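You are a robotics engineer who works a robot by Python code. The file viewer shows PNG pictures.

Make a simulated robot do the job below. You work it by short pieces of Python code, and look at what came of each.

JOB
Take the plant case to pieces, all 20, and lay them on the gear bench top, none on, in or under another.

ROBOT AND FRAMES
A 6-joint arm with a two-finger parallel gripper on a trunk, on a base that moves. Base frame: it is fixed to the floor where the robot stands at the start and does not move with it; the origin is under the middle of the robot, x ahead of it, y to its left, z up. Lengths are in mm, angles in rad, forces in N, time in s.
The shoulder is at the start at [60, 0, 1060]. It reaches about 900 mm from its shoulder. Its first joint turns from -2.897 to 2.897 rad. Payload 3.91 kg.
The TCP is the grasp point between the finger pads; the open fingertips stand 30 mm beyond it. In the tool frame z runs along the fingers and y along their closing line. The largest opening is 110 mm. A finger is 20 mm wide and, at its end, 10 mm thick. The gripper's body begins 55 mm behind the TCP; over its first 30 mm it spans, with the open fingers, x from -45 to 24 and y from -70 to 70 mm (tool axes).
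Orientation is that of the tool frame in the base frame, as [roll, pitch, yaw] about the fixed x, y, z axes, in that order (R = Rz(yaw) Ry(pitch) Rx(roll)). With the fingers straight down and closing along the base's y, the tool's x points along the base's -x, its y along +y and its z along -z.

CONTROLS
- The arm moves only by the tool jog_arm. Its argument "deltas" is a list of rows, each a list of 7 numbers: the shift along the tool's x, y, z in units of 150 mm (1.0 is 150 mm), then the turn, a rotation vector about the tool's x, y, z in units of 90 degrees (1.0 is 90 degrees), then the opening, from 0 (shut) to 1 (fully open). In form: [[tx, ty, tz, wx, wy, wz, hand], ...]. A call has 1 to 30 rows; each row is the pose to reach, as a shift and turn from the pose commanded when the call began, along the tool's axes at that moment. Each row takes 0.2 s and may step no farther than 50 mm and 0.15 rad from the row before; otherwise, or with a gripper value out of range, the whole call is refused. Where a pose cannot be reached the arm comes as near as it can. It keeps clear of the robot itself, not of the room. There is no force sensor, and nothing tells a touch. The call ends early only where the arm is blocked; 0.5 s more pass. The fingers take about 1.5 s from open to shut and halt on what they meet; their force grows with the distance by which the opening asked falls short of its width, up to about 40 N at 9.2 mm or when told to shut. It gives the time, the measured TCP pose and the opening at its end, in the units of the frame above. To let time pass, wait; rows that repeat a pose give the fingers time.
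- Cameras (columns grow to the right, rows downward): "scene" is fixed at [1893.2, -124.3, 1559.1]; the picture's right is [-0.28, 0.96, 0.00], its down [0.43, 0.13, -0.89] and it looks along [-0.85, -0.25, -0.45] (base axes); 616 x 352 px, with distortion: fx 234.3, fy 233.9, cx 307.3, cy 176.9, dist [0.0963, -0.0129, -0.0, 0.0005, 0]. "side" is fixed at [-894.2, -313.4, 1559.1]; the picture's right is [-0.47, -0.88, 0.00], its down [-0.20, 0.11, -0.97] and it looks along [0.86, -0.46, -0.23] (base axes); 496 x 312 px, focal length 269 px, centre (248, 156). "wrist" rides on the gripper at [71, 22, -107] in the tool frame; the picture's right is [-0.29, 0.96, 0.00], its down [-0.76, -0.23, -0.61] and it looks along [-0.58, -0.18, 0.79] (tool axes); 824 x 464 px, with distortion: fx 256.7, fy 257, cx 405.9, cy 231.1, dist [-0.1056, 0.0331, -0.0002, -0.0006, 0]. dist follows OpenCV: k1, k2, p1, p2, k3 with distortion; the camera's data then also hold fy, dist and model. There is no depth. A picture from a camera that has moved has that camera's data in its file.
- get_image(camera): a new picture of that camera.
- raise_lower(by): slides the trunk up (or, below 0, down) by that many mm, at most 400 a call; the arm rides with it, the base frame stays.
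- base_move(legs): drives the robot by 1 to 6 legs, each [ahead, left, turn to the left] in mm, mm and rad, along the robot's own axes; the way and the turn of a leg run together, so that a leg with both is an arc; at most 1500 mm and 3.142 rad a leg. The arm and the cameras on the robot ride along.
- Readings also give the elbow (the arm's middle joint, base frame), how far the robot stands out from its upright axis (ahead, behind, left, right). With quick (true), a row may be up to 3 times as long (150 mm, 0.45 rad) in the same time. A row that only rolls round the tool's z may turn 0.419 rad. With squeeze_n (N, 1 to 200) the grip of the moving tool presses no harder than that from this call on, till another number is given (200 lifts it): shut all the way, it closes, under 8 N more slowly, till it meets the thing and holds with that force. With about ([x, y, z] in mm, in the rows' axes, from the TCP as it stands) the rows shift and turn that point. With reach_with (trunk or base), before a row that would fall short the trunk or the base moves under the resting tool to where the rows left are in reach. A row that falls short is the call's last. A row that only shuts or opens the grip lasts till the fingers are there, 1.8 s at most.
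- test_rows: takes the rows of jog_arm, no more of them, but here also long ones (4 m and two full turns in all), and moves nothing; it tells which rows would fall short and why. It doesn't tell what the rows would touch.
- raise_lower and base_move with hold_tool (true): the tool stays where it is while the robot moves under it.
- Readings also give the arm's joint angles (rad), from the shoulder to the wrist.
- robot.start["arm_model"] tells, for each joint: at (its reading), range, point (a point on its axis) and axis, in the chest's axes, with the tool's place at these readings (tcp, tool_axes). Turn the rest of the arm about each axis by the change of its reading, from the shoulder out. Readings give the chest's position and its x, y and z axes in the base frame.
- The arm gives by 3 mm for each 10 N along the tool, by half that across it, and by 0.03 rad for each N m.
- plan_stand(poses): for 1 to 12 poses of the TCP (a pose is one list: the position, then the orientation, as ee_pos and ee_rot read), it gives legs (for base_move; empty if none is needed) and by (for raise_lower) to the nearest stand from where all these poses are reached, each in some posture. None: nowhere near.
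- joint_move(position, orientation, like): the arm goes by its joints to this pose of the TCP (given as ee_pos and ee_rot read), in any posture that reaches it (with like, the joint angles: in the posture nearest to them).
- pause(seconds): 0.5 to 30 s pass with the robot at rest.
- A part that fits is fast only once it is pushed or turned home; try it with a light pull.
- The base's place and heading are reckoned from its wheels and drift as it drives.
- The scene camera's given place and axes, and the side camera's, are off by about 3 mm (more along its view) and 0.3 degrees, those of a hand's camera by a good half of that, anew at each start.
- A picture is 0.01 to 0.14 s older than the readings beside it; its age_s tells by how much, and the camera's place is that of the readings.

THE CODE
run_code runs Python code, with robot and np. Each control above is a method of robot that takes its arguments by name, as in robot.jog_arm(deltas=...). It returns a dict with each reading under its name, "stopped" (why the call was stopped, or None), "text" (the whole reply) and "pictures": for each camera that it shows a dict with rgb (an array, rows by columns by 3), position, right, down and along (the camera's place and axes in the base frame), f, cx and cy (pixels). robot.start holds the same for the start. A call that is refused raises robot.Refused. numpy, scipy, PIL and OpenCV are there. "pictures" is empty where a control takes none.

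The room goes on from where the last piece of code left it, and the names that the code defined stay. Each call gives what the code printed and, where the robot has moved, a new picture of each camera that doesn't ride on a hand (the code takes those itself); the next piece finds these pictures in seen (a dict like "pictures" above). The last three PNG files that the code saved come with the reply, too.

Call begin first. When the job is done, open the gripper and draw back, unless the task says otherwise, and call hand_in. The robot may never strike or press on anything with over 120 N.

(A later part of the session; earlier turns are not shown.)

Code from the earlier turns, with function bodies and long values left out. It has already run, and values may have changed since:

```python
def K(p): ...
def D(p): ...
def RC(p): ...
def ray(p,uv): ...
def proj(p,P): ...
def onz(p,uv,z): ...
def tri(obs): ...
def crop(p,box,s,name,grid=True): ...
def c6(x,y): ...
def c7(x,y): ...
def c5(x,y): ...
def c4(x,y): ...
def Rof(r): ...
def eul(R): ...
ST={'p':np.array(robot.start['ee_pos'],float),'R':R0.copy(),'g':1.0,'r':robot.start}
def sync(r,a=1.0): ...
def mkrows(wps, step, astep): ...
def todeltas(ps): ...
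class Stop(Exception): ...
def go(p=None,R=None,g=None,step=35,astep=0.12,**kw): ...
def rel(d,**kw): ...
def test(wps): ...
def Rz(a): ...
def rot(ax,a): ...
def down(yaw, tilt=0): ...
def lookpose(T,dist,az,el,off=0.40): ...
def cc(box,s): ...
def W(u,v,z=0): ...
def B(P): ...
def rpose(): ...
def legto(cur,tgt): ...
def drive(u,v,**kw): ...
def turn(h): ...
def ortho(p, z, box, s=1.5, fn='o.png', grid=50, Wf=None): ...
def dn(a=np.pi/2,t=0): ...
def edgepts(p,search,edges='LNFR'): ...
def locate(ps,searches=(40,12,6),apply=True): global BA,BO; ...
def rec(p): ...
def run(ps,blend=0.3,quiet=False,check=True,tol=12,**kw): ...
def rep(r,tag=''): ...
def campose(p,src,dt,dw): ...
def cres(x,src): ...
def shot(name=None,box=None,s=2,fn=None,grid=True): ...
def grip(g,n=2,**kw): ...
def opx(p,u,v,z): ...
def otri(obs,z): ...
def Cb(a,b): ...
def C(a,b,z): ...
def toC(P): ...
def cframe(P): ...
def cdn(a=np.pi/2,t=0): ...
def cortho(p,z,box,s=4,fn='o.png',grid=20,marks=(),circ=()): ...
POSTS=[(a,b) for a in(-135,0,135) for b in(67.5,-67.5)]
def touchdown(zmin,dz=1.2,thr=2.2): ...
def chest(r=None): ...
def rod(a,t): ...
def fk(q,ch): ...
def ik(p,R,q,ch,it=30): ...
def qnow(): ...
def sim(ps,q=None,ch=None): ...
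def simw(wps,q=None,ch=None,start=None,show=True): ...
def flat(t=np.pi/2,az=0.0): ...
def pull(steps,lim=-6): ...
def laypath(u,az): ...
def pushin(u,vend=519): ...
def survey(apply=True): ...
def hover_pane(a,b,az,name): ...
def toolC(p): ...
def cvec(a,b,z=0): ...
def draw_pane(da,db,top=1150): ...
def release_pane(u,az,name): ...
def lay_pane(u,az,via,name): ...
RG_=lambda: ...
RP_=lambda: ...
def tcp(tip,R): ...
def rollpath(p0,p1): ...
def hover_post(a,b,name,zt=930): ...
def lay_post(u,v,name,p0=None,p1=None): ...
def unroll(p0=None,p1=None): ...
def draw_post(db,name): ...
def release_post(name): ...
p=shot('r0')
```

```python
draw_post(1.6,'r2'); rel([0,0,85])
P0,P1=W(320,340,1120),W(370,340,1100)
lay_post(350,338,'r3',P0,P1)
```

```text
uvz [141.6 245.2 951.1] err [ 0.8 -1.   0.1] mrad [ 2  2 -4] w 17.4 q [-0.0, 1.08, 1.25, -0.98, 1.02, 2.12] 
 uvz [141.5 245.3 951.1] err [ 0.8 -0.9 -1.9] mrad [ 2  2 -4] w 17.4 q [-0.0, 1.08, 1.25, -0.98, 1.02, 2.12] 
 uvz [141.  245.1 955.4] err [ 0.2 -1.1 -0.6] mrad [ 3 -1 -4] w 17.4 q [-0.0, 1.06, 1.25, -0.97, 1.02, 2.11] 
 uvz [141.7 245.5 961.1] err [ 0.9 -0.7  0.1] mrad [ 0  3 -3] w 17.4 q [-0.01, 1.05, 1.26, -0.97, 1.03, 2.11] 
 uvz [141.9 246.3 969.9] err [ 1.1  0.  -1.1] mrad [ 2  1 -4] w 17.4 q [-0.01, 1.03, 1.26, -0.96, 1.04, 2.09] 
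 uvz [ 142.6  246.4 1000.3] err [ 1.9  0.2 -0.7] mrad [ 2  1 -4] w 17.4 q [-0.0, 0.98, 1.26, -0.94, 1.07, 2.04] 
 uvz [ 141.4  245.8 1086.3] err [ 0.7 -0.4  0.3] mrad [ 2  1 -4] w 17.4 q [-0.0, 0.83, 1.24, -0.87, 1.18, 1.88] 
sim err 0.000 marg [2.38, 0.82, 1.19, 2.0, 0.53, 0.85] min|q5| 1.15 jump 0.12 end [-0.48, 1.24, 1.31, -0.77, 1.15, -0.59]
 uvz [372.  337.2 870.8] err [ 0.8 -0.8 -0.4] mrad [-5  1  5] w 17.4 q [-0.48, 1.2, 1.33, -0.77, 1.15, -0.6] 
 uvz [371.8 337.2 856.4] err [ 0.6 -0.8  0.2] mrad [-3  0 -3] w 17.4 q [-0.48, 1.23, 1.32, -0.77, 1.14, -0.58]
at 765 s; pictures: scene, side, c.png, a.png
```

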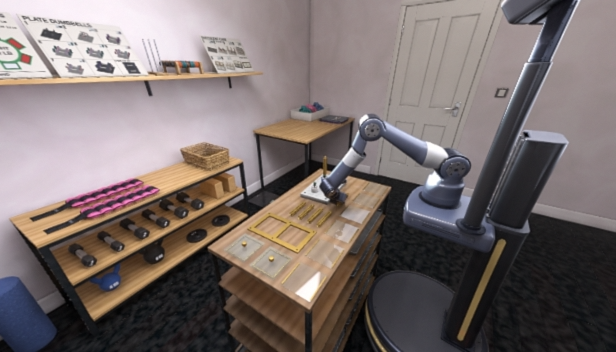

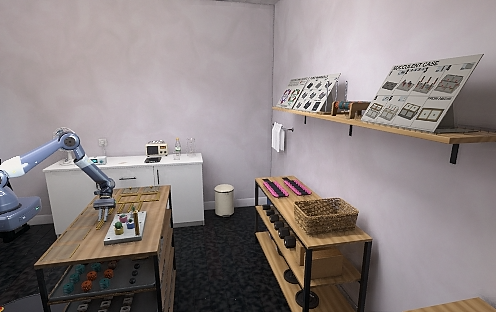

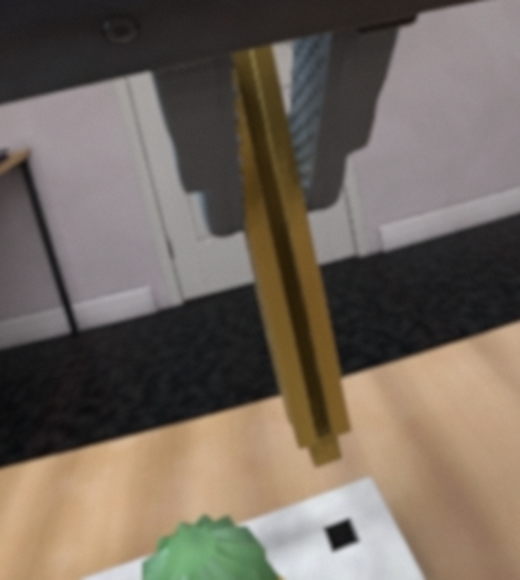

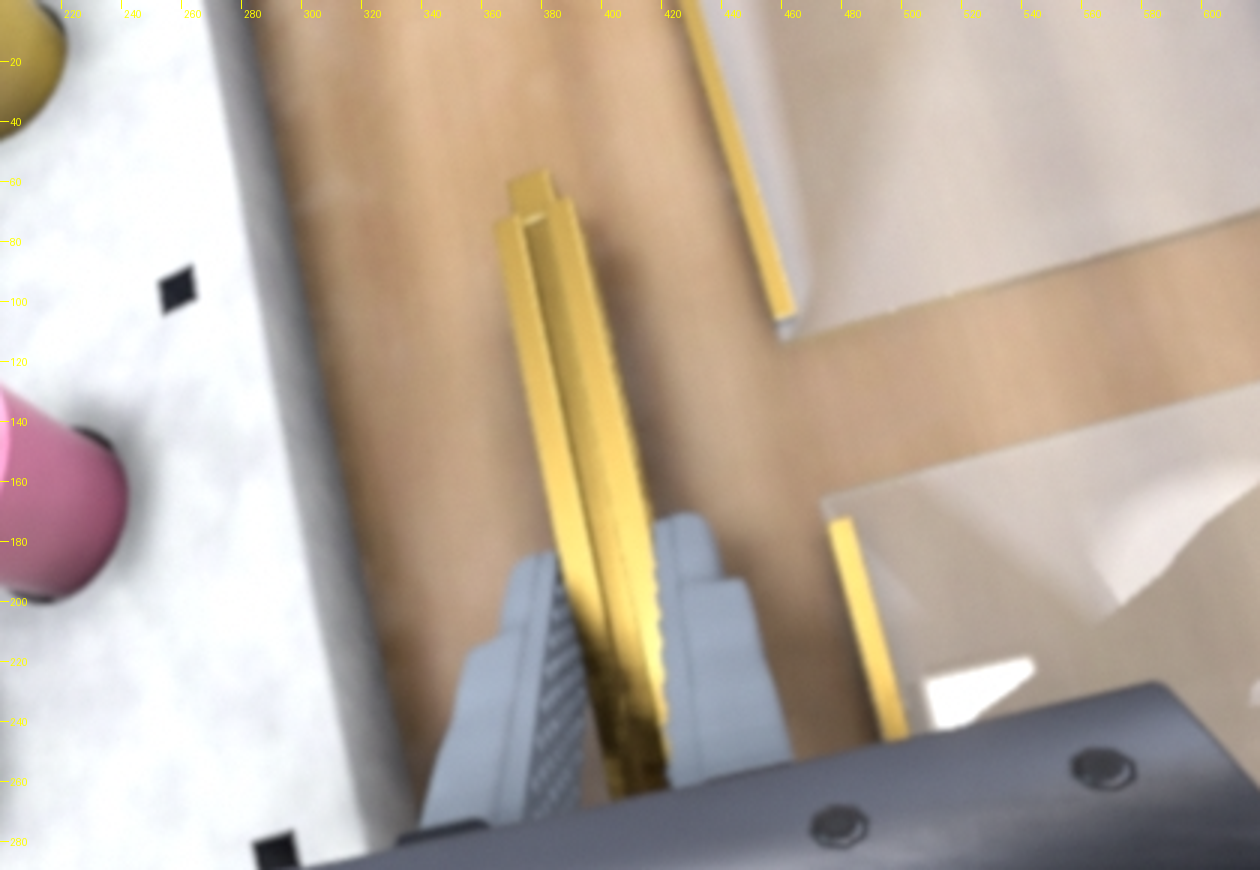

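```python
release_post('r4'); unroll(P0,P1); hover_post(-135,-67.5,'s1')
```

```text
touch [(855.1, 1.4), (853.9, 0.1), (852.7, 1.1), (851.5, 0.4), (850.3, 0.9), (849.1, 0.5), (847.9, 1.3), (846.7, 2.5)]
 uvz [ 319.6  338.7 1119.5] err [-0.4 -1.3 -0.5] mrad [ 0 -1  4] w 33.6 q [-0.39, 0.63, 1.47, -0.76, 1.39, 2.14] 
sim err 0.000 marg [2.52, 0.63, 0.43, 2.04, 0.53, 0.9] min|q5| 1.29 jump 0.21 end [-0.02, 1.43, 0.47, -0.82, 1.29, 1.76]
 uvz [ 194.   111.7 1080.9] err [-0.4 -1.2 -0.3] mrad [ 1 -1  3] w 44.0 q [-0.09, 1.23, 0.47, -0.79, 1.48, 1.66] 
 uvz [184.8 113.1 986.5] err [0.3 0.7 0.3] mrad [ 1 -1  3] w 44.0 q [-0.08, 1.35, 0.51, -0.81, 1.35, 1.77] 
 uvz [149.3 110.1 951.3] err [-0.2  0.   0.1] mrad [ 1 -1  3] w 44.0 q [-0.02, 1.42, 0.48, -0.82, 1.29, 1.76] 
tool [-114.8  -68.4  951.2]
at 785 s; pictures: scene, side, b.png, a.png
```

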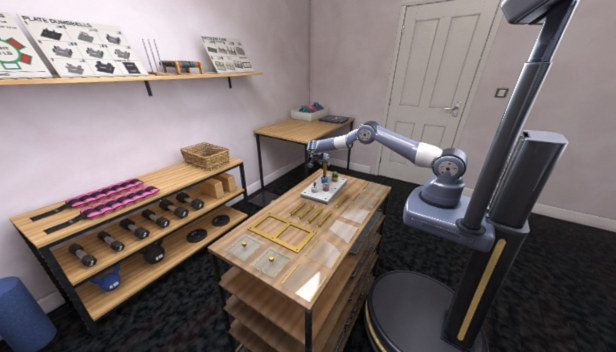

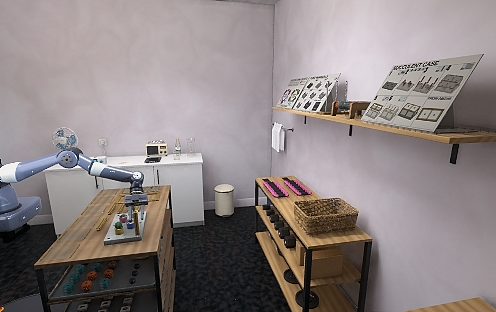

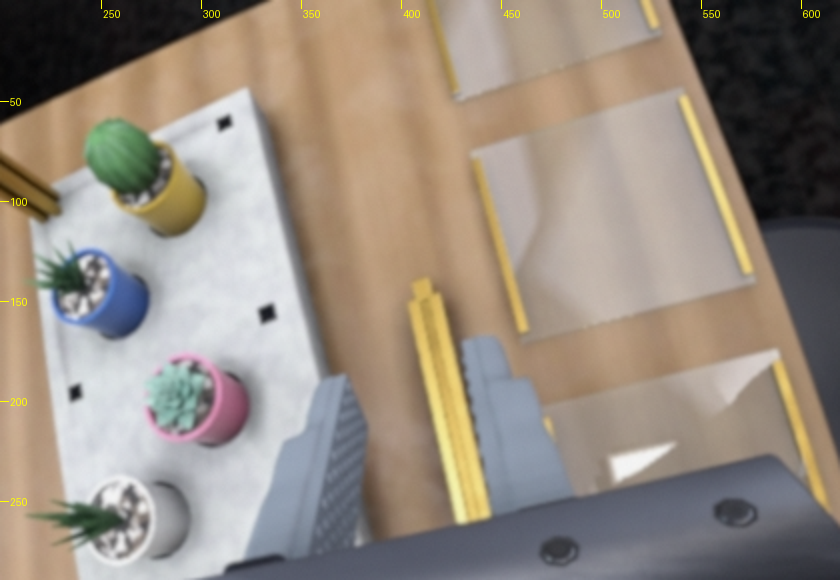

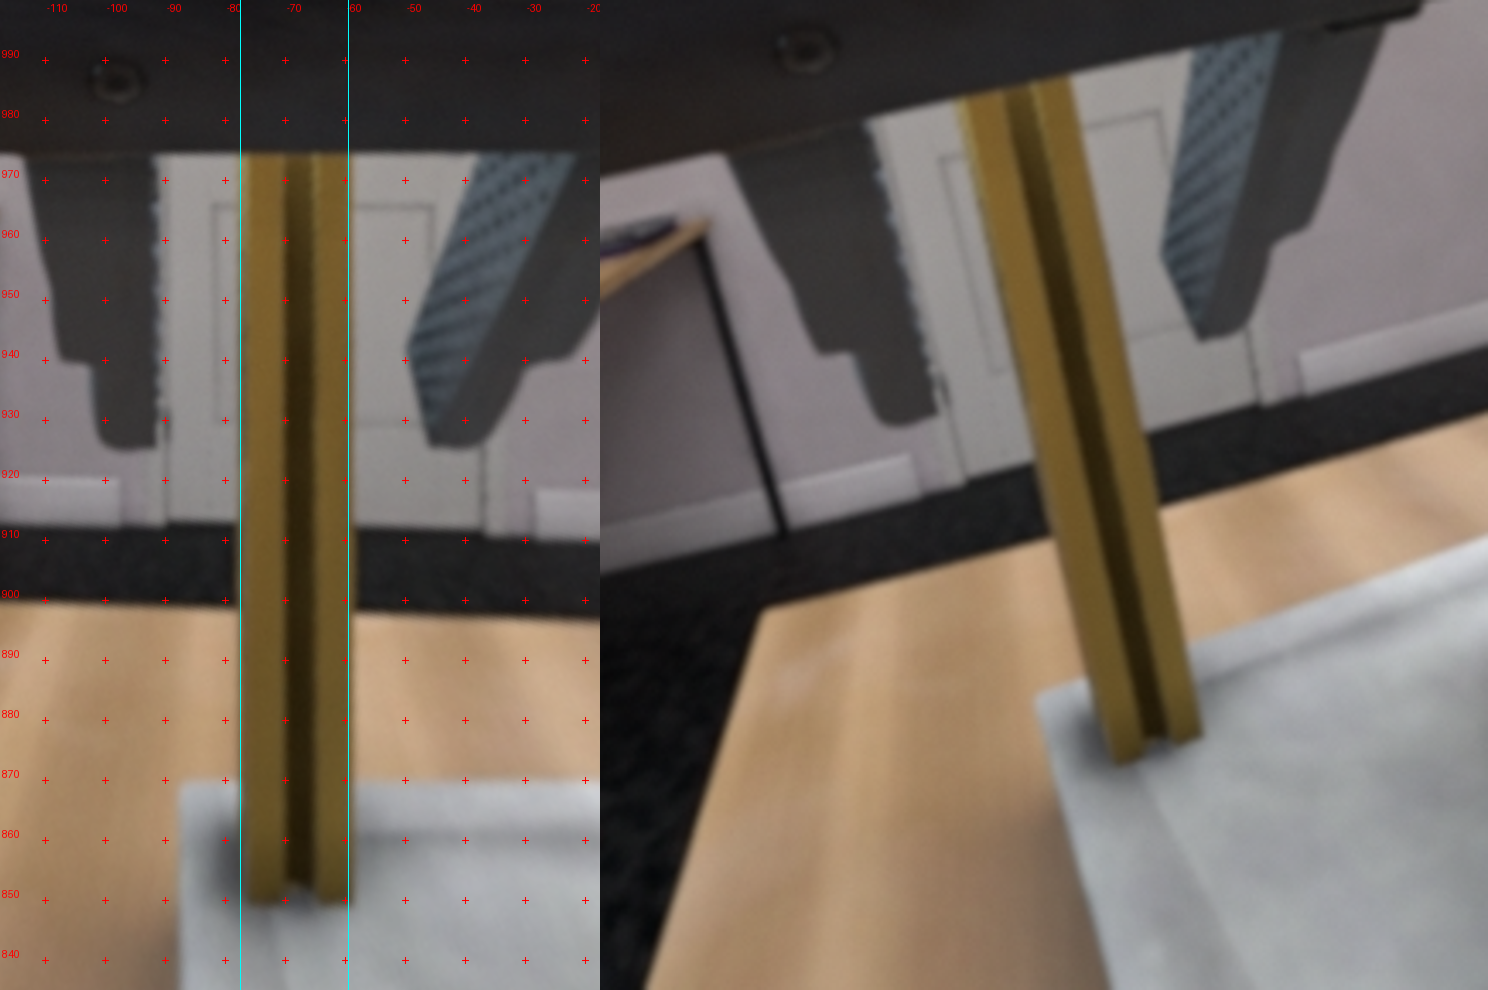

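```python
draw_post(0.8,'s2'); rel([0,0,90])
P0,P1=W(230,320,1120),W(230,345,1100)
lay_post(135,341,'s3',P0,P1)
```

```text
uvz [150.2 111.6 951. ] err [ 0.8  0.7 -0.2] mrad [ 2 -1  3] w 17.4 q [-0.02, 1.42, 0.48, -0.82, 1.29, 1.76] 
 uvz [150.1 111.7 951. ] err [ 0.6  0.8 -2.2] mrad [ 2 -2  2] w 17.4 q [-0.02, 1.41, 0.49, -0.82, 1.29, 1.76] 
 uvz [149.3 110.6 956.5] err [-0.1 -0.3  0.3] mrad [ 0 -1  3] w 17.4 q [-0.02, 1.4, 0.49, -0.82, 1.29, 1.76] 
 uvz [148.9 111.7 959.6] err [-0.5  0.8 -1.6] mrad [ 2 -1  1] w 17.4 q [-0.02, 1.4, 0.5, -0.82, 1.3, 1.75] 
 uvz [149.7 111.4 970.6] err [ 0.3  0.5 -0.6] mrad [3 1 3] w 17.4 q [-0.02, 1.38, 0.5, -0.82, 1.31, 1.74] 
 uvz [ 149.8  111.9 1000.3] err [ 0.4  1.  -0.9] mrad [ 4 -2 -1] w 17.4 q [-0.02, 1.34, 0.5, -0.81, 1.34, 1.71] 
 uvz [ 150.2  111.5 1089.9] err [ 0.8  0.6 -1.3] mrad [ 4 -1  2] w 17.4 q [-0.02, 1.23, 0.44, -0.79, 1.45, 1.59] 
sim err 0.000 marg [2.66, 0.89, 0.65, 1.71, 0.62, 0.97] min|q5| 0.88 jump 0.24 end [-0.04, 1.17, 1.52, -1.16, 0.88, -0.59]
 uvz [157.8 340.9 870.7] err [ 1.6 -0.1 -0.5] mrad [ 1  0 -3] w 17.4 q [-0.04, 1.14, 1.54, -1.14, 0.89, -0.62] 
 uvz [156.9 341.2 857.2] err [0.7 0.2 1. ] mrad [ 1  0 -3] w 17.4 q [-0.03, 1.17, 1.52, -1.16, 0.88, -0.6]
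at 805 s; pictures: scene, side, c.png, a.png
```

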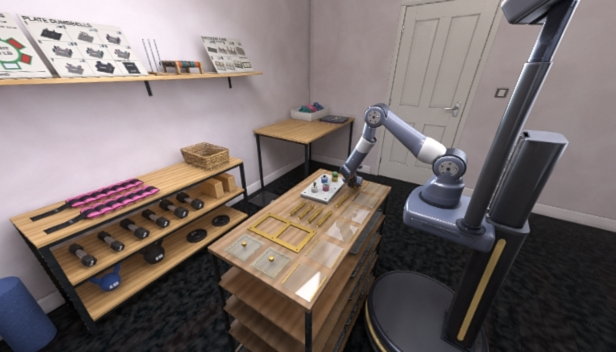

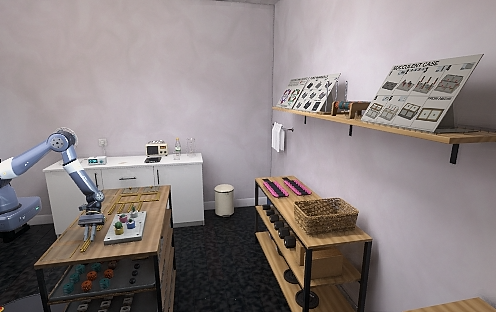

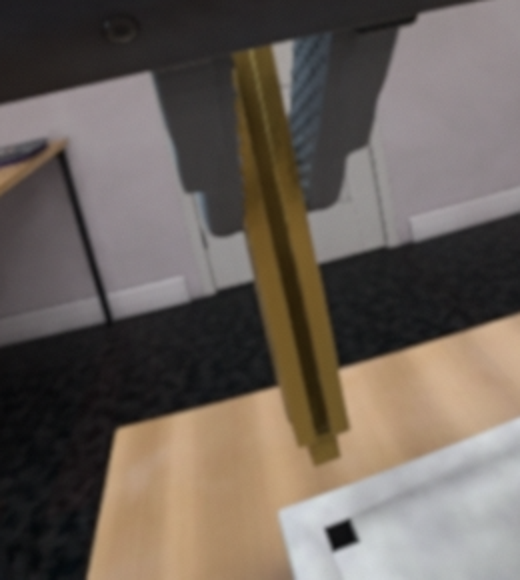

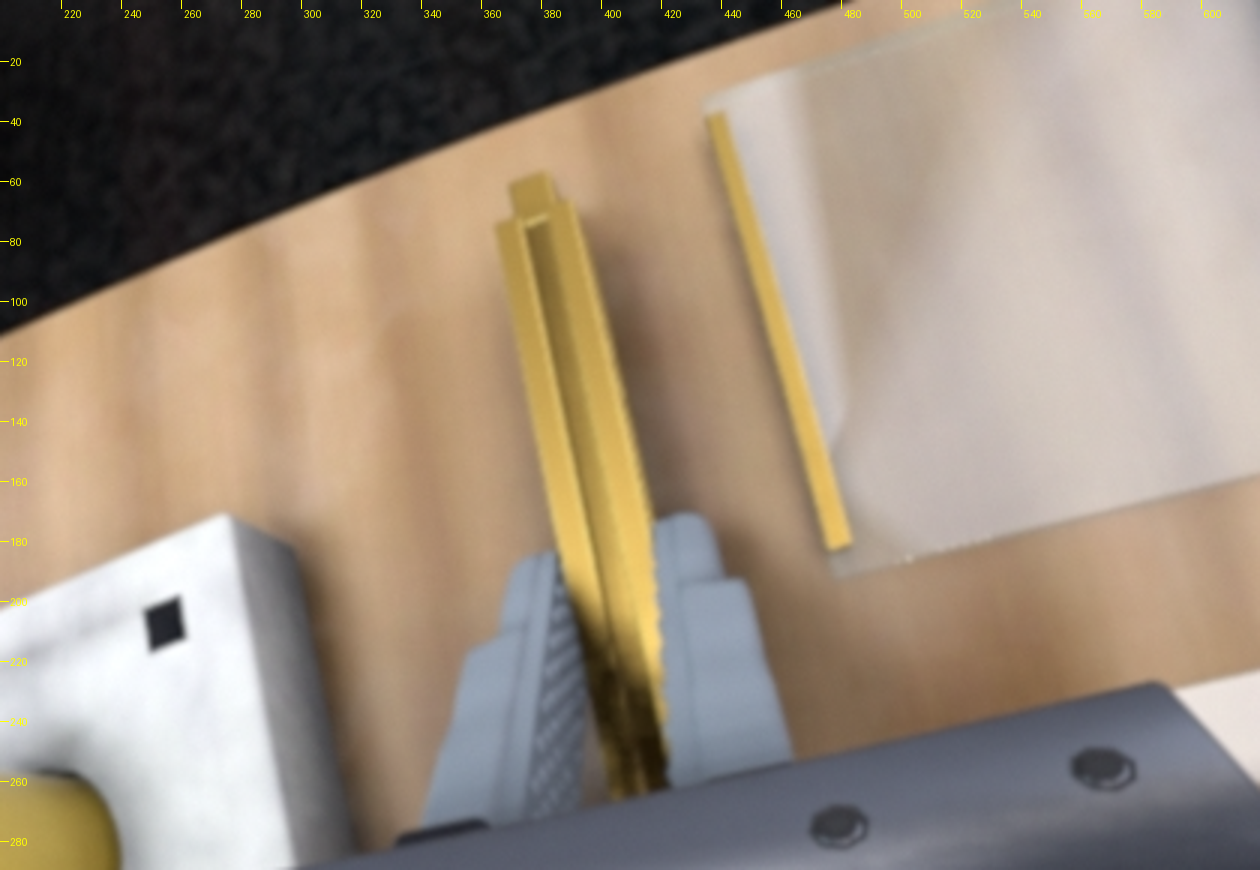

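```python
release_post('s4')
go(W(200,340,1080)); go(W(200,320,1080),dn(np.pi-0.6,0.3)); go(W(190,280,1050),cdn(np.pi/2,-0.3),g=0.65)
TL=-0.3
def hover_pot(a,b,name):
    R=cdn(np.pi/2,TL); g=C(a,b,877)-10*R[:,2]
    wp=[(g+[0,0,140],R),(g+[0,0,65],R),(g,R)]
    s=simw(wp); assert s['marg'].min()>0.1 and s['q5']>0.25 and s['err']<1e-3
    go(*wp[0],g=0.62); go(*wp[1]); p=shot(name)
    im=cortho(p,877,(a-70,a+70,b-70,b+70),6,'a.png',circ=[(a,b,23.2)],grid=10); print('tool',toolC(p),'cmd',toC(ST['p'])[0])
    return g,R
G=hover_pot(-92.3,24.5,'t1')
```

```text
touch [(855.3, -0.3), (854.1, -0.0), (852.9, -0.9), (851.7, 0.6), (850.5, 2.0), (849.3, 1.1), (848.1, 2.2), (846.9, 3.4)]
 uvz [ 201.9  340.6 1080. ] err [1.9 0.6 0. ] mrad [0 0 2] w 33.6 q [-0.13, 0.66, 1.57, -0.86, 1.19, -1.01] 
 uvz [ 199.5  319.2 1080.4] err [-0.5 -0.8  0.4] mrad [-5 -1  3] w 33.6 q [0.07, 0.69, 1.32, -0.27, 1.28, -0.97] 
 uvz [ 189.7  278.9 1050.7] err [-0.3 -1.1  0.7] mrad [ 6 -2  0] w 71.1 q [0.22, 0.65, 1.51, 0.14, 0.71, -0.4] 
sim err 0.000 marg [2.63, 0.95, 1.18, 2.68, 1.22, 2.53] min|q5| 0.53 jump 0.10 end [0.23, 1.11, 1.22, 0.19, 0.53, -0.47]
 uvz [ 165.7  207.5 1024.9] err [ 0.2  1.2 -1.7] mrad [-1 -2  1] w 68.3 q [0.23, 0.85, 1.22, 0.13, 0.78, -0.4] 
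 uvz [163.  205.7 950.5] err [-2.4 -0.5 -1.1] mrad [-1 -2  1] w 68.3 q [0.23, 0.98, 1.24, 0.16, 0.64, -0.44] 
tool [-93.2  27.2 950.8] cmd [-93.   27.3 951.2]
at 820 s; pictures: scene, side, b.png, a.png
```

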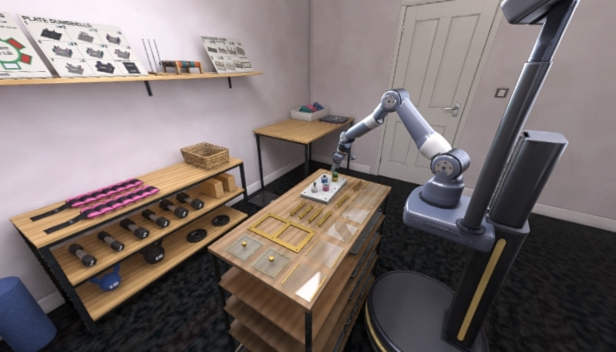

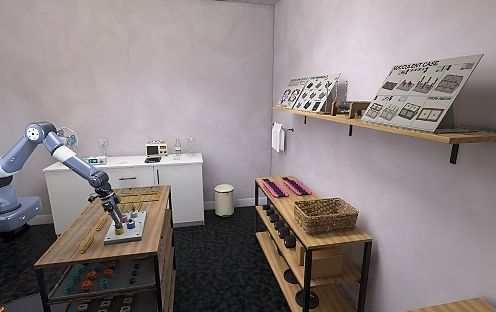

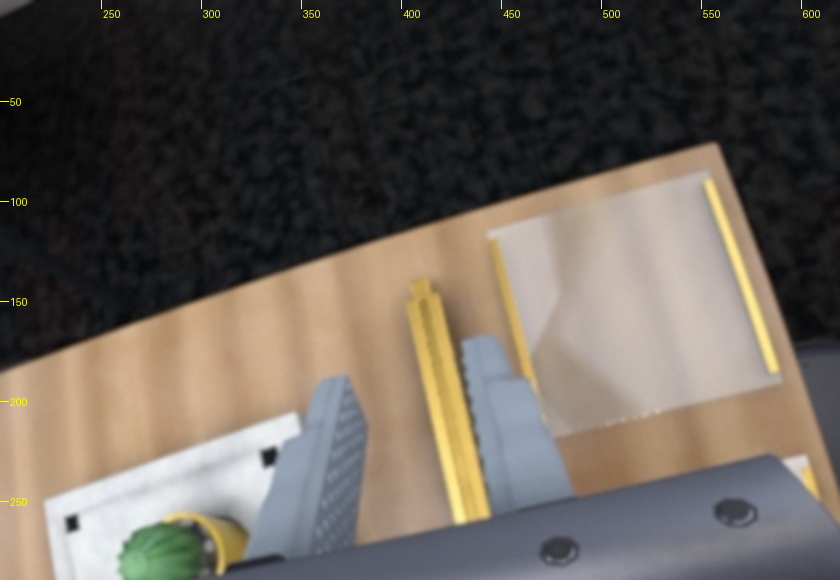

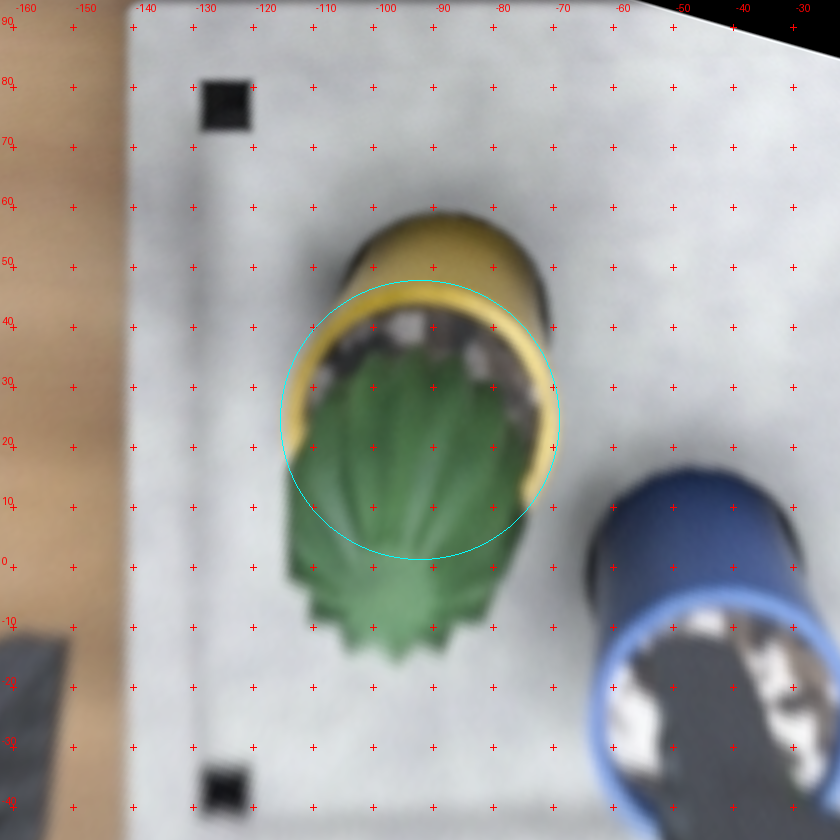

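```python
def draw_pot(G,da,db,name):
    g,R=G; g=g+cvec(da,db)
    go(g+[0,0,30],R,step=15,quiet=True); go(g,R,step=10)
    r=grip(0,4,squeeze_n=18,blend=0); assert 40<r['width']<50
    assert pull([2,3,5,10,25],lim=-5.5)
    p=shot(name,box=(280,60,540,290),s=4,fn='a.png')
draw_pot(G,0.3,0,'t2')
```

```text
uvz [165.7 204.8 885.9] err [-0.1 -1.5 -0.7] mrad [-1 -2  1] w 68.3 q [0.23, 1.11, 1.23, 0.19, 0.52, -0.47] 
 uvz [166.5 205.8 887.3] err [ 0.8 -0.1  0.9] mrad [5 5 1] w 44.2 q [0.23, 1.11, 1.23, 0.17, 0.53, -0.46] 
 uvz [166.  206.4 887.2] err [ 0.3  0.5 -1.2] mrad [5 5 1] w 44.2 q [0.23, 1.11, 1.23, 0.17, 0.53, -0.46] 
 uvz [166.3 206.8 891.5] err [0.6 0.9 0.1] mrad [5 5 1] w 44.2 q [0.23, 1.1, 1.23, 0.17, 0.54, -0.45] 
 uvz [166.  206.6 896. ] err [ 0.3  0.8 -0.4] mrad [5 5 1] w 44.2 q [0.23, 1.09, 1.23, 0.17, 0.55, -0.45] 
 uvz [165.3 206.7 906.1] err [-0.4  0.8 -0.3] mrad [5 5 1] w 44.2 q [0.23, 1.07, 1.23, 0.16, 0.56, -0.44] 
 uvz [165.7 206.9 931.8] err [-0.   1.   0.4] mrad [5 5 1] w 44.2 q [0.23, 1.02, 1.24, 0.15, 0.6, -0.43]
at 828 s; pictures: scene, side, a.png
```

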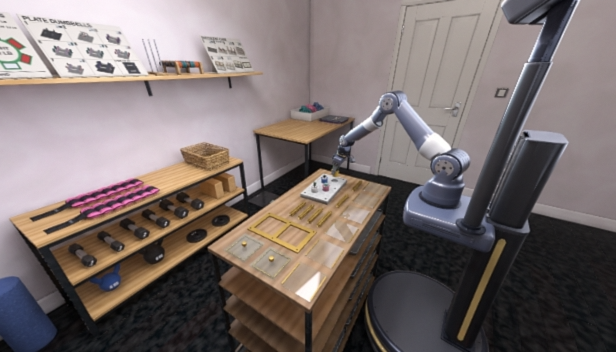

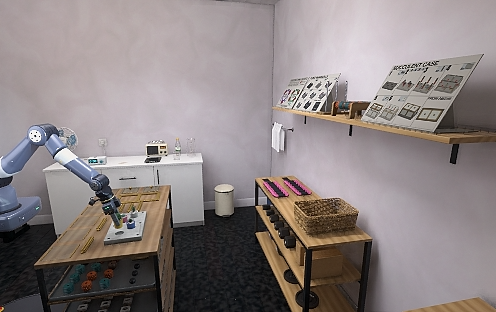

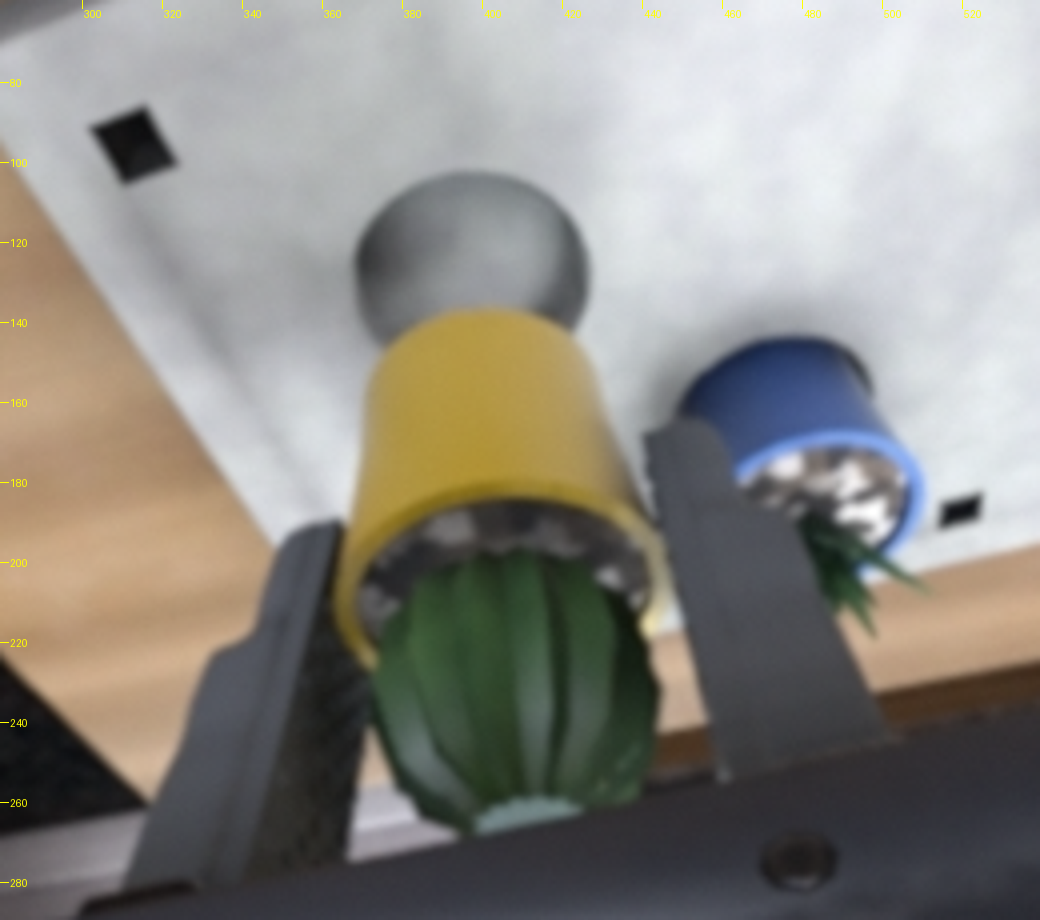

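```python
def put_pot(u,v,name,z0=876):
    R=dn(np.pi/2,TL); g=W(u,v,0)-10*R[:,2]; g[2]=0
    wp=[(np.r_[ST['p'][:2],1000],ST['R']),(g+[0,0,1000],R),(g+[0,0,895],R),(g+[0,0,z0],R)]
    s=simw(wp); assert s['marg'].min()>0.1 and s['q5']>0.25 and s['err']<1e-3
    go(*wp[0],step=25,quiet=True); go(*wp[1],step=25,quiet=True); go(*wp[2],step=20); go(*wp[3],step=8)
    if not touchdown(853): raise Stop('no touch')
    p=shot(name,box=(250,40,570,290),s=3,fn='c.png')
def leave_pot(name):
    grip(0.47,2,quiet=True); grip(0.58,2,quiet=True); rel([0,0,40],step=10,quiet=True); rel([0,0,100],quiet=True)
    p=shot(name,box=(200,20,620,290),s=2,fn='b.png')
put_pot(48,115,'t3')
```

```text
sim err 0.000 marg [2.5, 0.63, 0.5, 2.71, 0.93, 2.54] min|q5| 0.60 jump 0.18 end [0.36, 1.43, 0.54, 0.14, 0.9, -0.47]
 uvz [ 49.  120.  895.3] err [1.  2.  0.3] mrad [-7  2  0] w 44.2 q [0.36, 1.38, 0.58, 0.14, 0.9, -0.46] 
 uvz [ 47.7 116.5 875.6] err [-0.3 -1.4 -0.4] mrad [ 0 -3  1] w 44.2 q [0.37, 1.43, 0.53, 0.15, 0.91, -0.47] 
touch [(874.7, -0.7), (873.5, 0.3), (872.3, 0.3), (871.1, 0.3), (869.9, 0.9), (868.7, 2.1), (867.5, 3.3)]
at 837 s; pictures: scene, side, c.png
```

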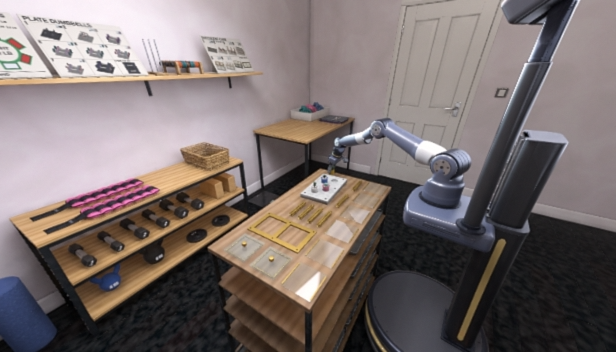

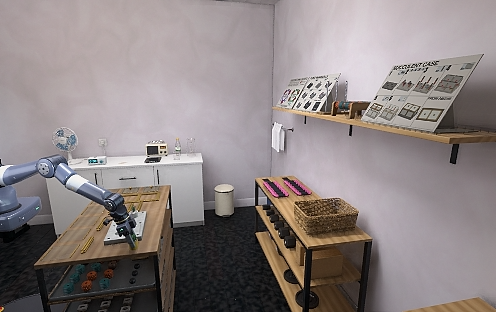

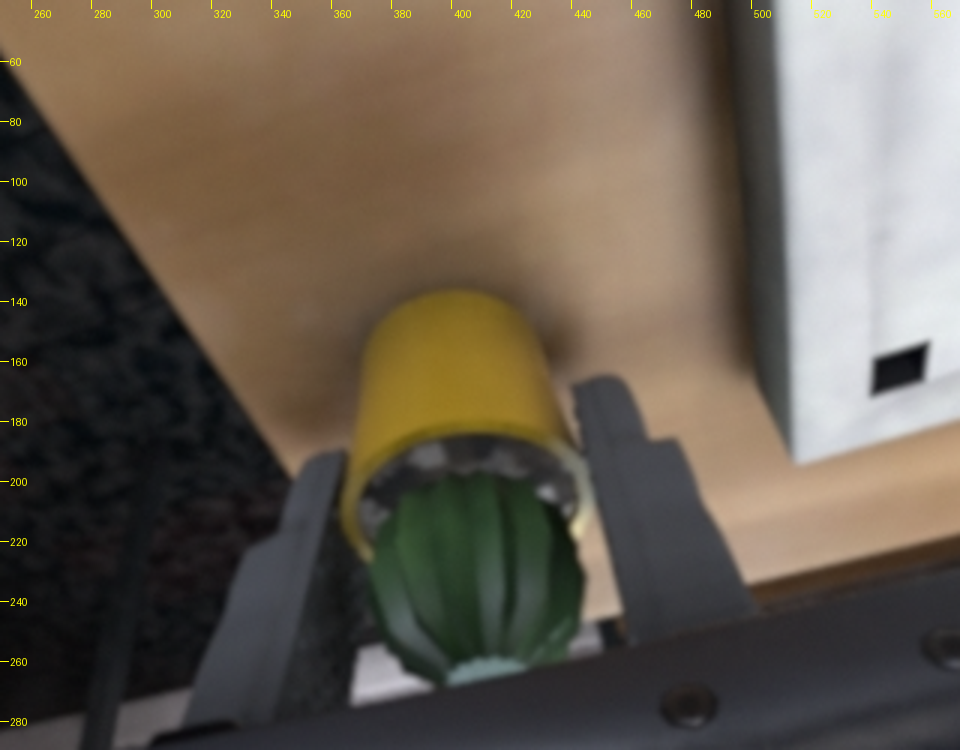

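```python
leave_pot('t4'); G=hover_pot(-42.4,-24.6,'u1')
```

```text
sim err 0.000 marg [2.53, 0.88, 0.64, 2.74, 0.97, 2.59] min|q5| 0.61 jump 0.11 end [0.12, 1.18, 1.07, 0.11, 0.61, -0.29]
 uvz [ 218.7  158.1 1027.7] err [ 0.4 -2.3  1.1] mrad [ 0  8 -6] w 68.1 q [0.12, 0.94, 1.05, 0.07, 0.86, -0.24] 
 uvz [220.  161.5 952.6] err [1.7 1.1 1. ] mrad [-4  1 -4] w 68.1 q [0.12, 1.05, 1.09, 0.09, 0.7, -0.26] 
tool [-40.2 -21.2 952.2] cmd [-41.9 -21.3 951.9]
at 844 s; pictures: scene, side, b.png, a.png
```

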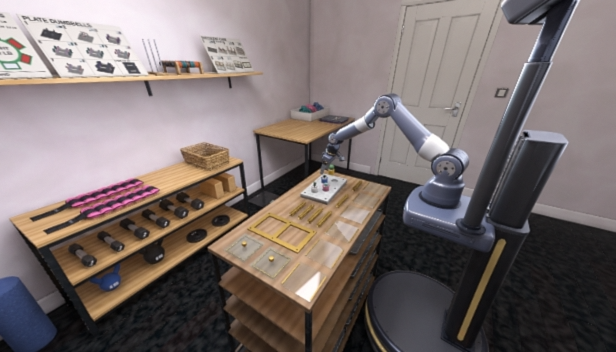

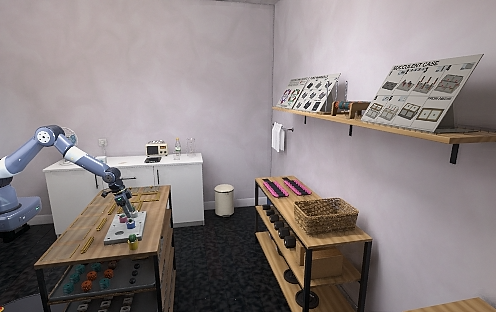

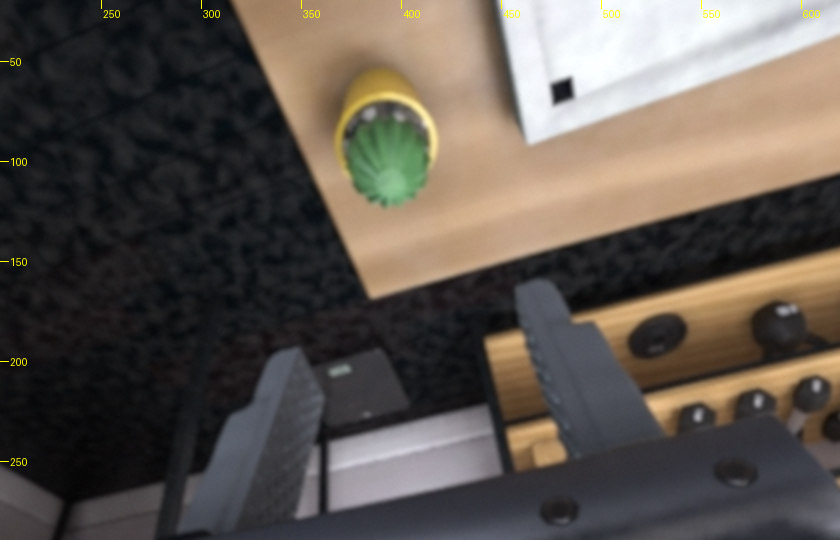

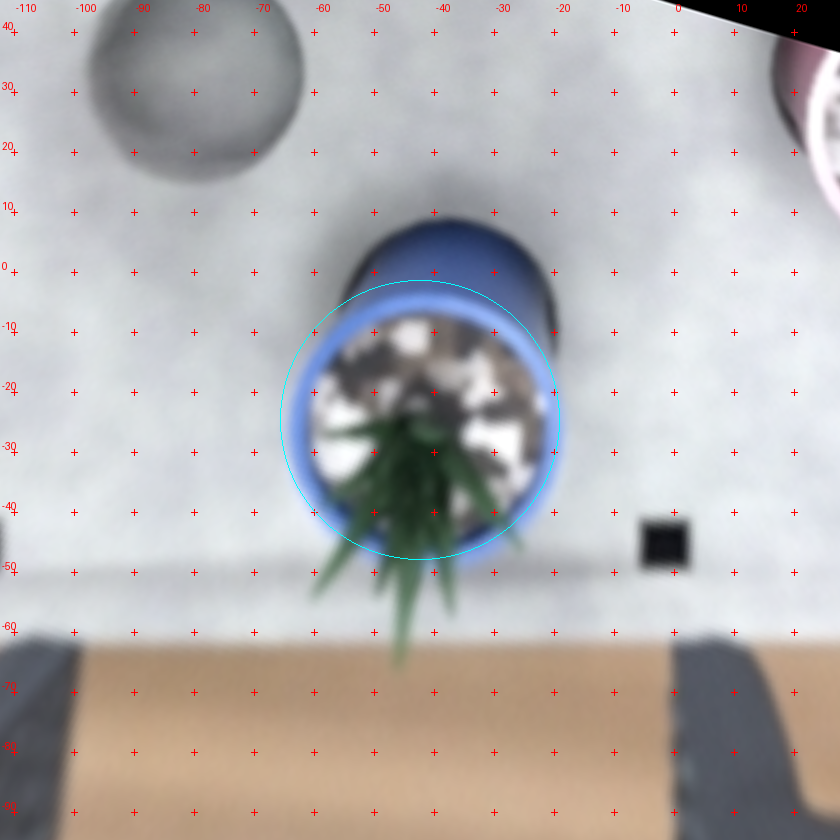

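```python
draw_pot(G,-0.4,-1.0,'u2'); put_pot(48,195,'u3')
```

```text
uvz [217.2 160.3 885.1] err [-0.8  0.9 -1.5] mrad [-2  1  4] w 68.1 q [0.12, 1.18, 1.06, 0.11, 0.61, -0.3] 
 uvz [217.4 159.6 886.5] err [-0.4 -0.   0.4] mrad [-3 -3  3] w 44.0 q [0.12, 1.18, 1.06, 0.12, 0.61, -0.3] 
 uvz [217.4 159.7 886.9] err [-0.4  0.  -1.2] mrad [-1 -5  3] w 44.0 q [0.12, 1.18, 1.06, 0.12, 0.61, -0.3] 
 uvz [217.9 159.8 890.8] err [ 0.1  0.1 -0.3] mrad [-3 -3  3] w 44.0 q [0.12, 1.17, 1.07, 0.12, 0.61, -0.3] 
 uvz [216.9 159.6 895.8] err [-0.9 -0.  -0.3] mrad [-3 -3  3] w 44.0 q [0.12, 1.16, 1.07, 0.12, 0.62, -0.3] 
 uvz [217.9 159.7 907.1] err [0.1 0.  1. ] mrad [-3 -3  3] w 44.0 q [0.12, 1.14, 1.07, 0.11, 0.63, -0.3] 
 uvz [218.9 158.7 930.4] err [ 1.1 -1.  -0.7] mrad [-3 -2  2] w 44.0 q [0.12, 1.1, 1.08, 0.11, 0.68, -0.29] 
sim err 0.000 marg [2.45, 0.84, 0.96, 2.65, 1.15, 2.41] min|q5| 0.66 jump 0.07 end [0.42, 1.22, 1.0, 0.21, 0.66, -0.59]
 uvz [ 48.9 197.4 896.4] err [ 0.9 -0.6  1.4] mrad [ 5 -2 -6] w 44.0 q [0.42, 1.19, 1.0, 0.2, 0.69, -0.58] 
 uvz [ 47.2 199.1 876.5] err [-0.8  1.2  0.5] mrad [-1 -3  2] w 44.0 q [0.42, 1.22, 1.0, 0.22, 0.66, -0.6] 
touch [(875.0, 0.2), (873.7, -0.7), (872.5, -0.4), (871.3, -0.8), (870.1, -1.1), (868.9, -0.0), (867.7, 1.2), (866.5, 2.4)]
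at 862 s; pictures: scene, side, a.png, c.png
```

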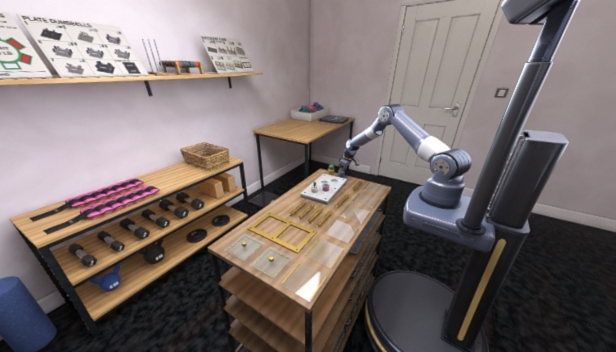

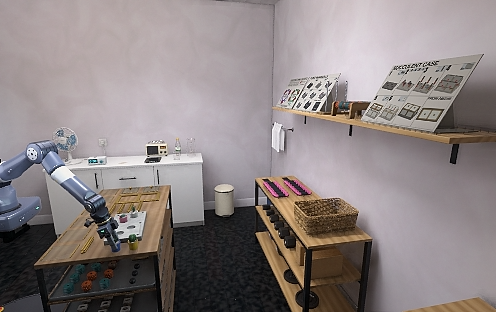

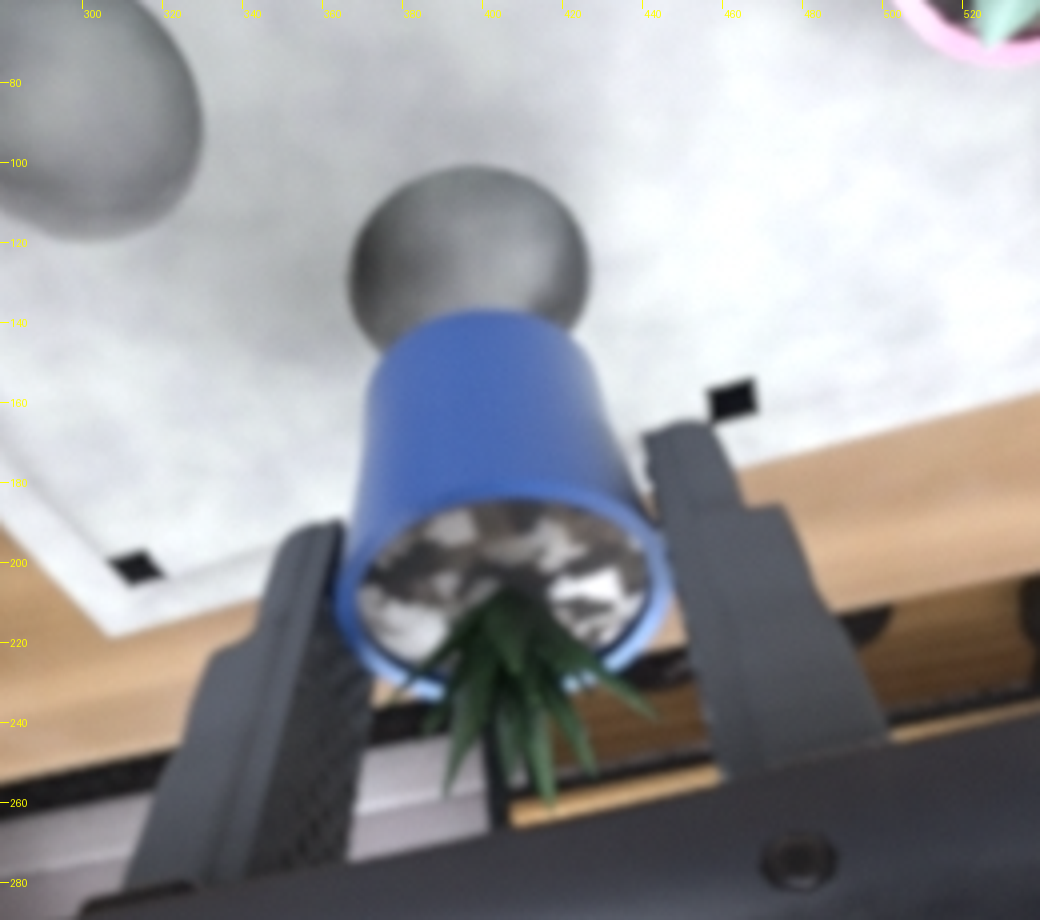

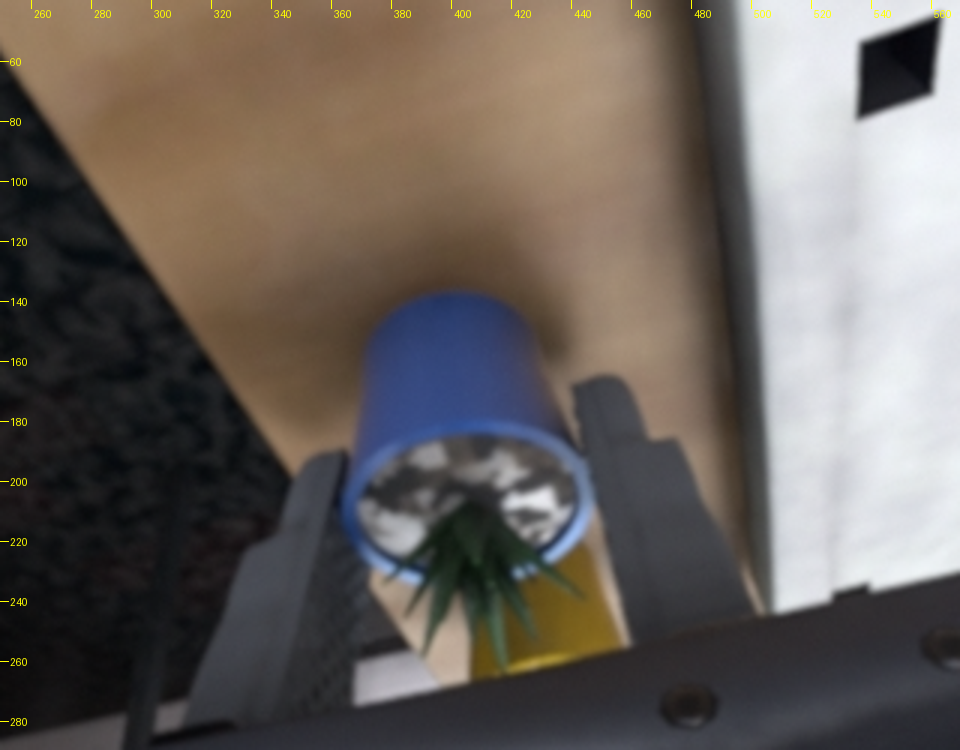

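```python
leave_pot('u4'); G=hover_pot(92.4,-24.6,'v1')
```

```text
sim err 0.000 marg [2.5, 0.91, 1.03, 2.71, 1.17, 2.52] min|q5| 0.56 jump 0.07 end [-0.12, 1.15, 1.12, -0.02, 0.56, 0.04]
 uvz [ 354.2  169.1 1025.8] err [ 1.3  0.1 -0.8] mrad [2 3 0] w 67.7 q [-0.12, 0.91, 1.12, -0.02, 0.82, 0.04] 
 uvz [353.6 169.6 951.3] err [ 0.7  0.6 -0.3] mrad [-3 -2 -2] w 67.7 q [-0.12, 1.03, 1.14, -0.01, 0.67, 0.04] 
tool [ 92.7 -22.  952.1] cmd [ 92.6 -21.5 951.5]
at 869 s; pictures: scene, side, b.png, a.png
```

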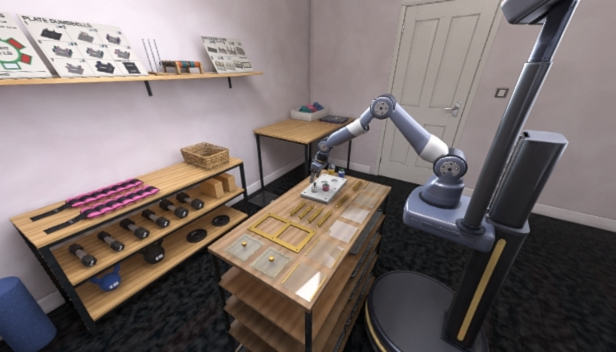

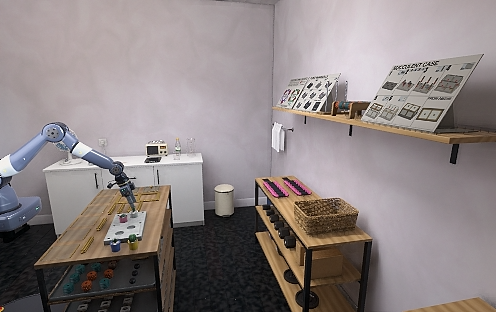

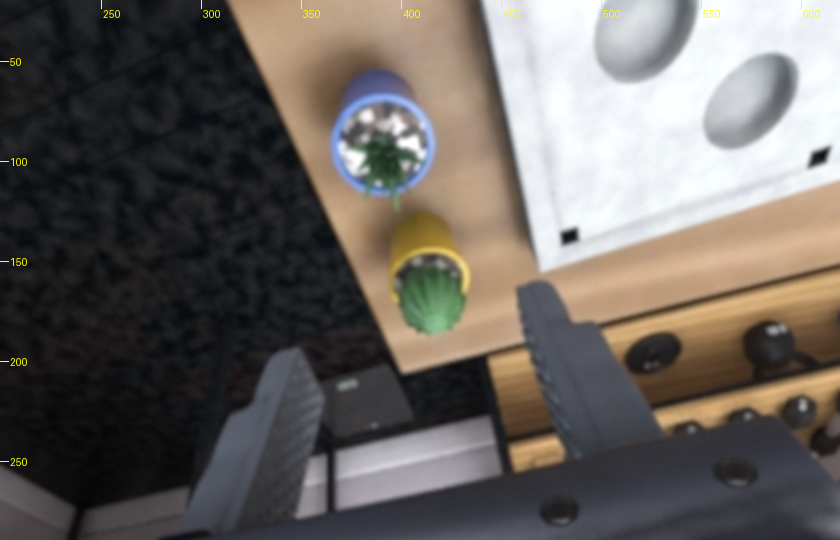

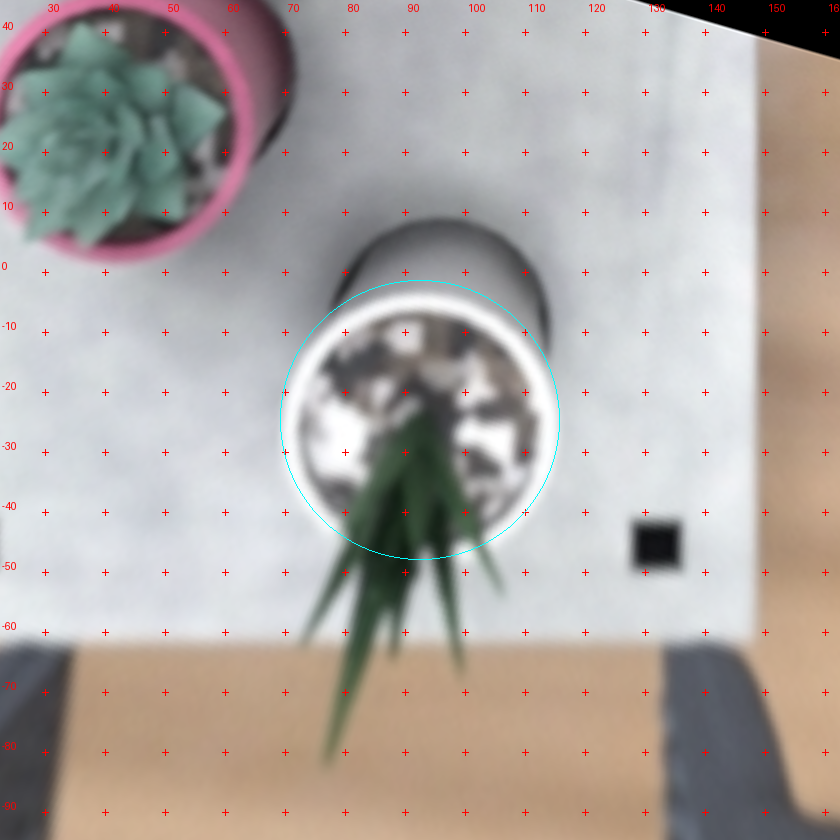

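```python
draw_pot(G,0,-0.8,'v2'); put_pot(500,100,'v3')
```

```text
uvz [352.8 168.1 886.8] err [-0.2 -0.1  0.2] mrad [-3 -2 -2] w 67.7 q [-0.12, 1.15, 1.13, -0.01, 0.56, 0.04] 
 uvz [352.8 167.9 886.5] err [-0.1 -0.3 -0.1] mrad [7 2 0] w 43.9 q [-0.12, 1.15, 1.12, -0.02, 0.57, 0.04] 
 uvz [352.6 167.4 888. ] err [-0.3 -0.7 -0.6] mrad [7 2 0] w 43.9 q [-0.12, 1.15, 1.12, -0.02, 0.58, 0.04] 
 uvz [352.5 168.9 892.1] err [-0.4  0.8  0.5] mrad [7 2 0] w 43.9 q [-0.12, 1.14, 1.12, -0.02, 0.58, 0.04] 
 uvz [351.7 169.3 896.7] err [-1.2  1.1  0.1] mrad [7 2 0] w 43.9 q [-0.12, 1.13, 1.12, -0.02, 0.59, 0.04] 
 uvz [353.1 168.2 906.4] err [ 0.3  0.1 -0.2] mrad [7 2 0] w 43.9 q [-0.12, 1.11, 1.13, -0.02, 0.61, 0.04] 
 uvz [353.2 168.4 932.6] err [0.3 0.2 1. ] mrad [7 2 0] w 43.9 q [-0.12, 1.07, 1.13, -0.02, 0.65, 0.04] 
sim err 0.000 marg [2.52, 0.64, 0.53, 2.74, 0.95, 2.62] min|q5| 0.65 jump 0.15 end [-0.34, 1.42, 0.56, -0.12, 0.88, 0.38]
 uvz [500.3 102.4 894.5] err [ 0.3 -0.6 -0.5] mrad [-2  1  5] w 43.9 q [-0.34, 1.38, 0.58, -0.11, 0.9, 0.37] 
 uvz [499.7 102.2 876.8] err [-0.3 -0.8  0.8] mrad [-2  1  5] w 43.9 q [-0.34, 1.42, 0.56, -0.12, 0.88, 0.37] 
touch [(875.0, -0.4), (873.8, -0.0), (872.6, 0.5), (871.4, 0.5), (870.2, 0.5), (869.0, 1.6), (867.8, 2.8)]
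at 887 s; pictures: scene, side, a.png, c.png
```

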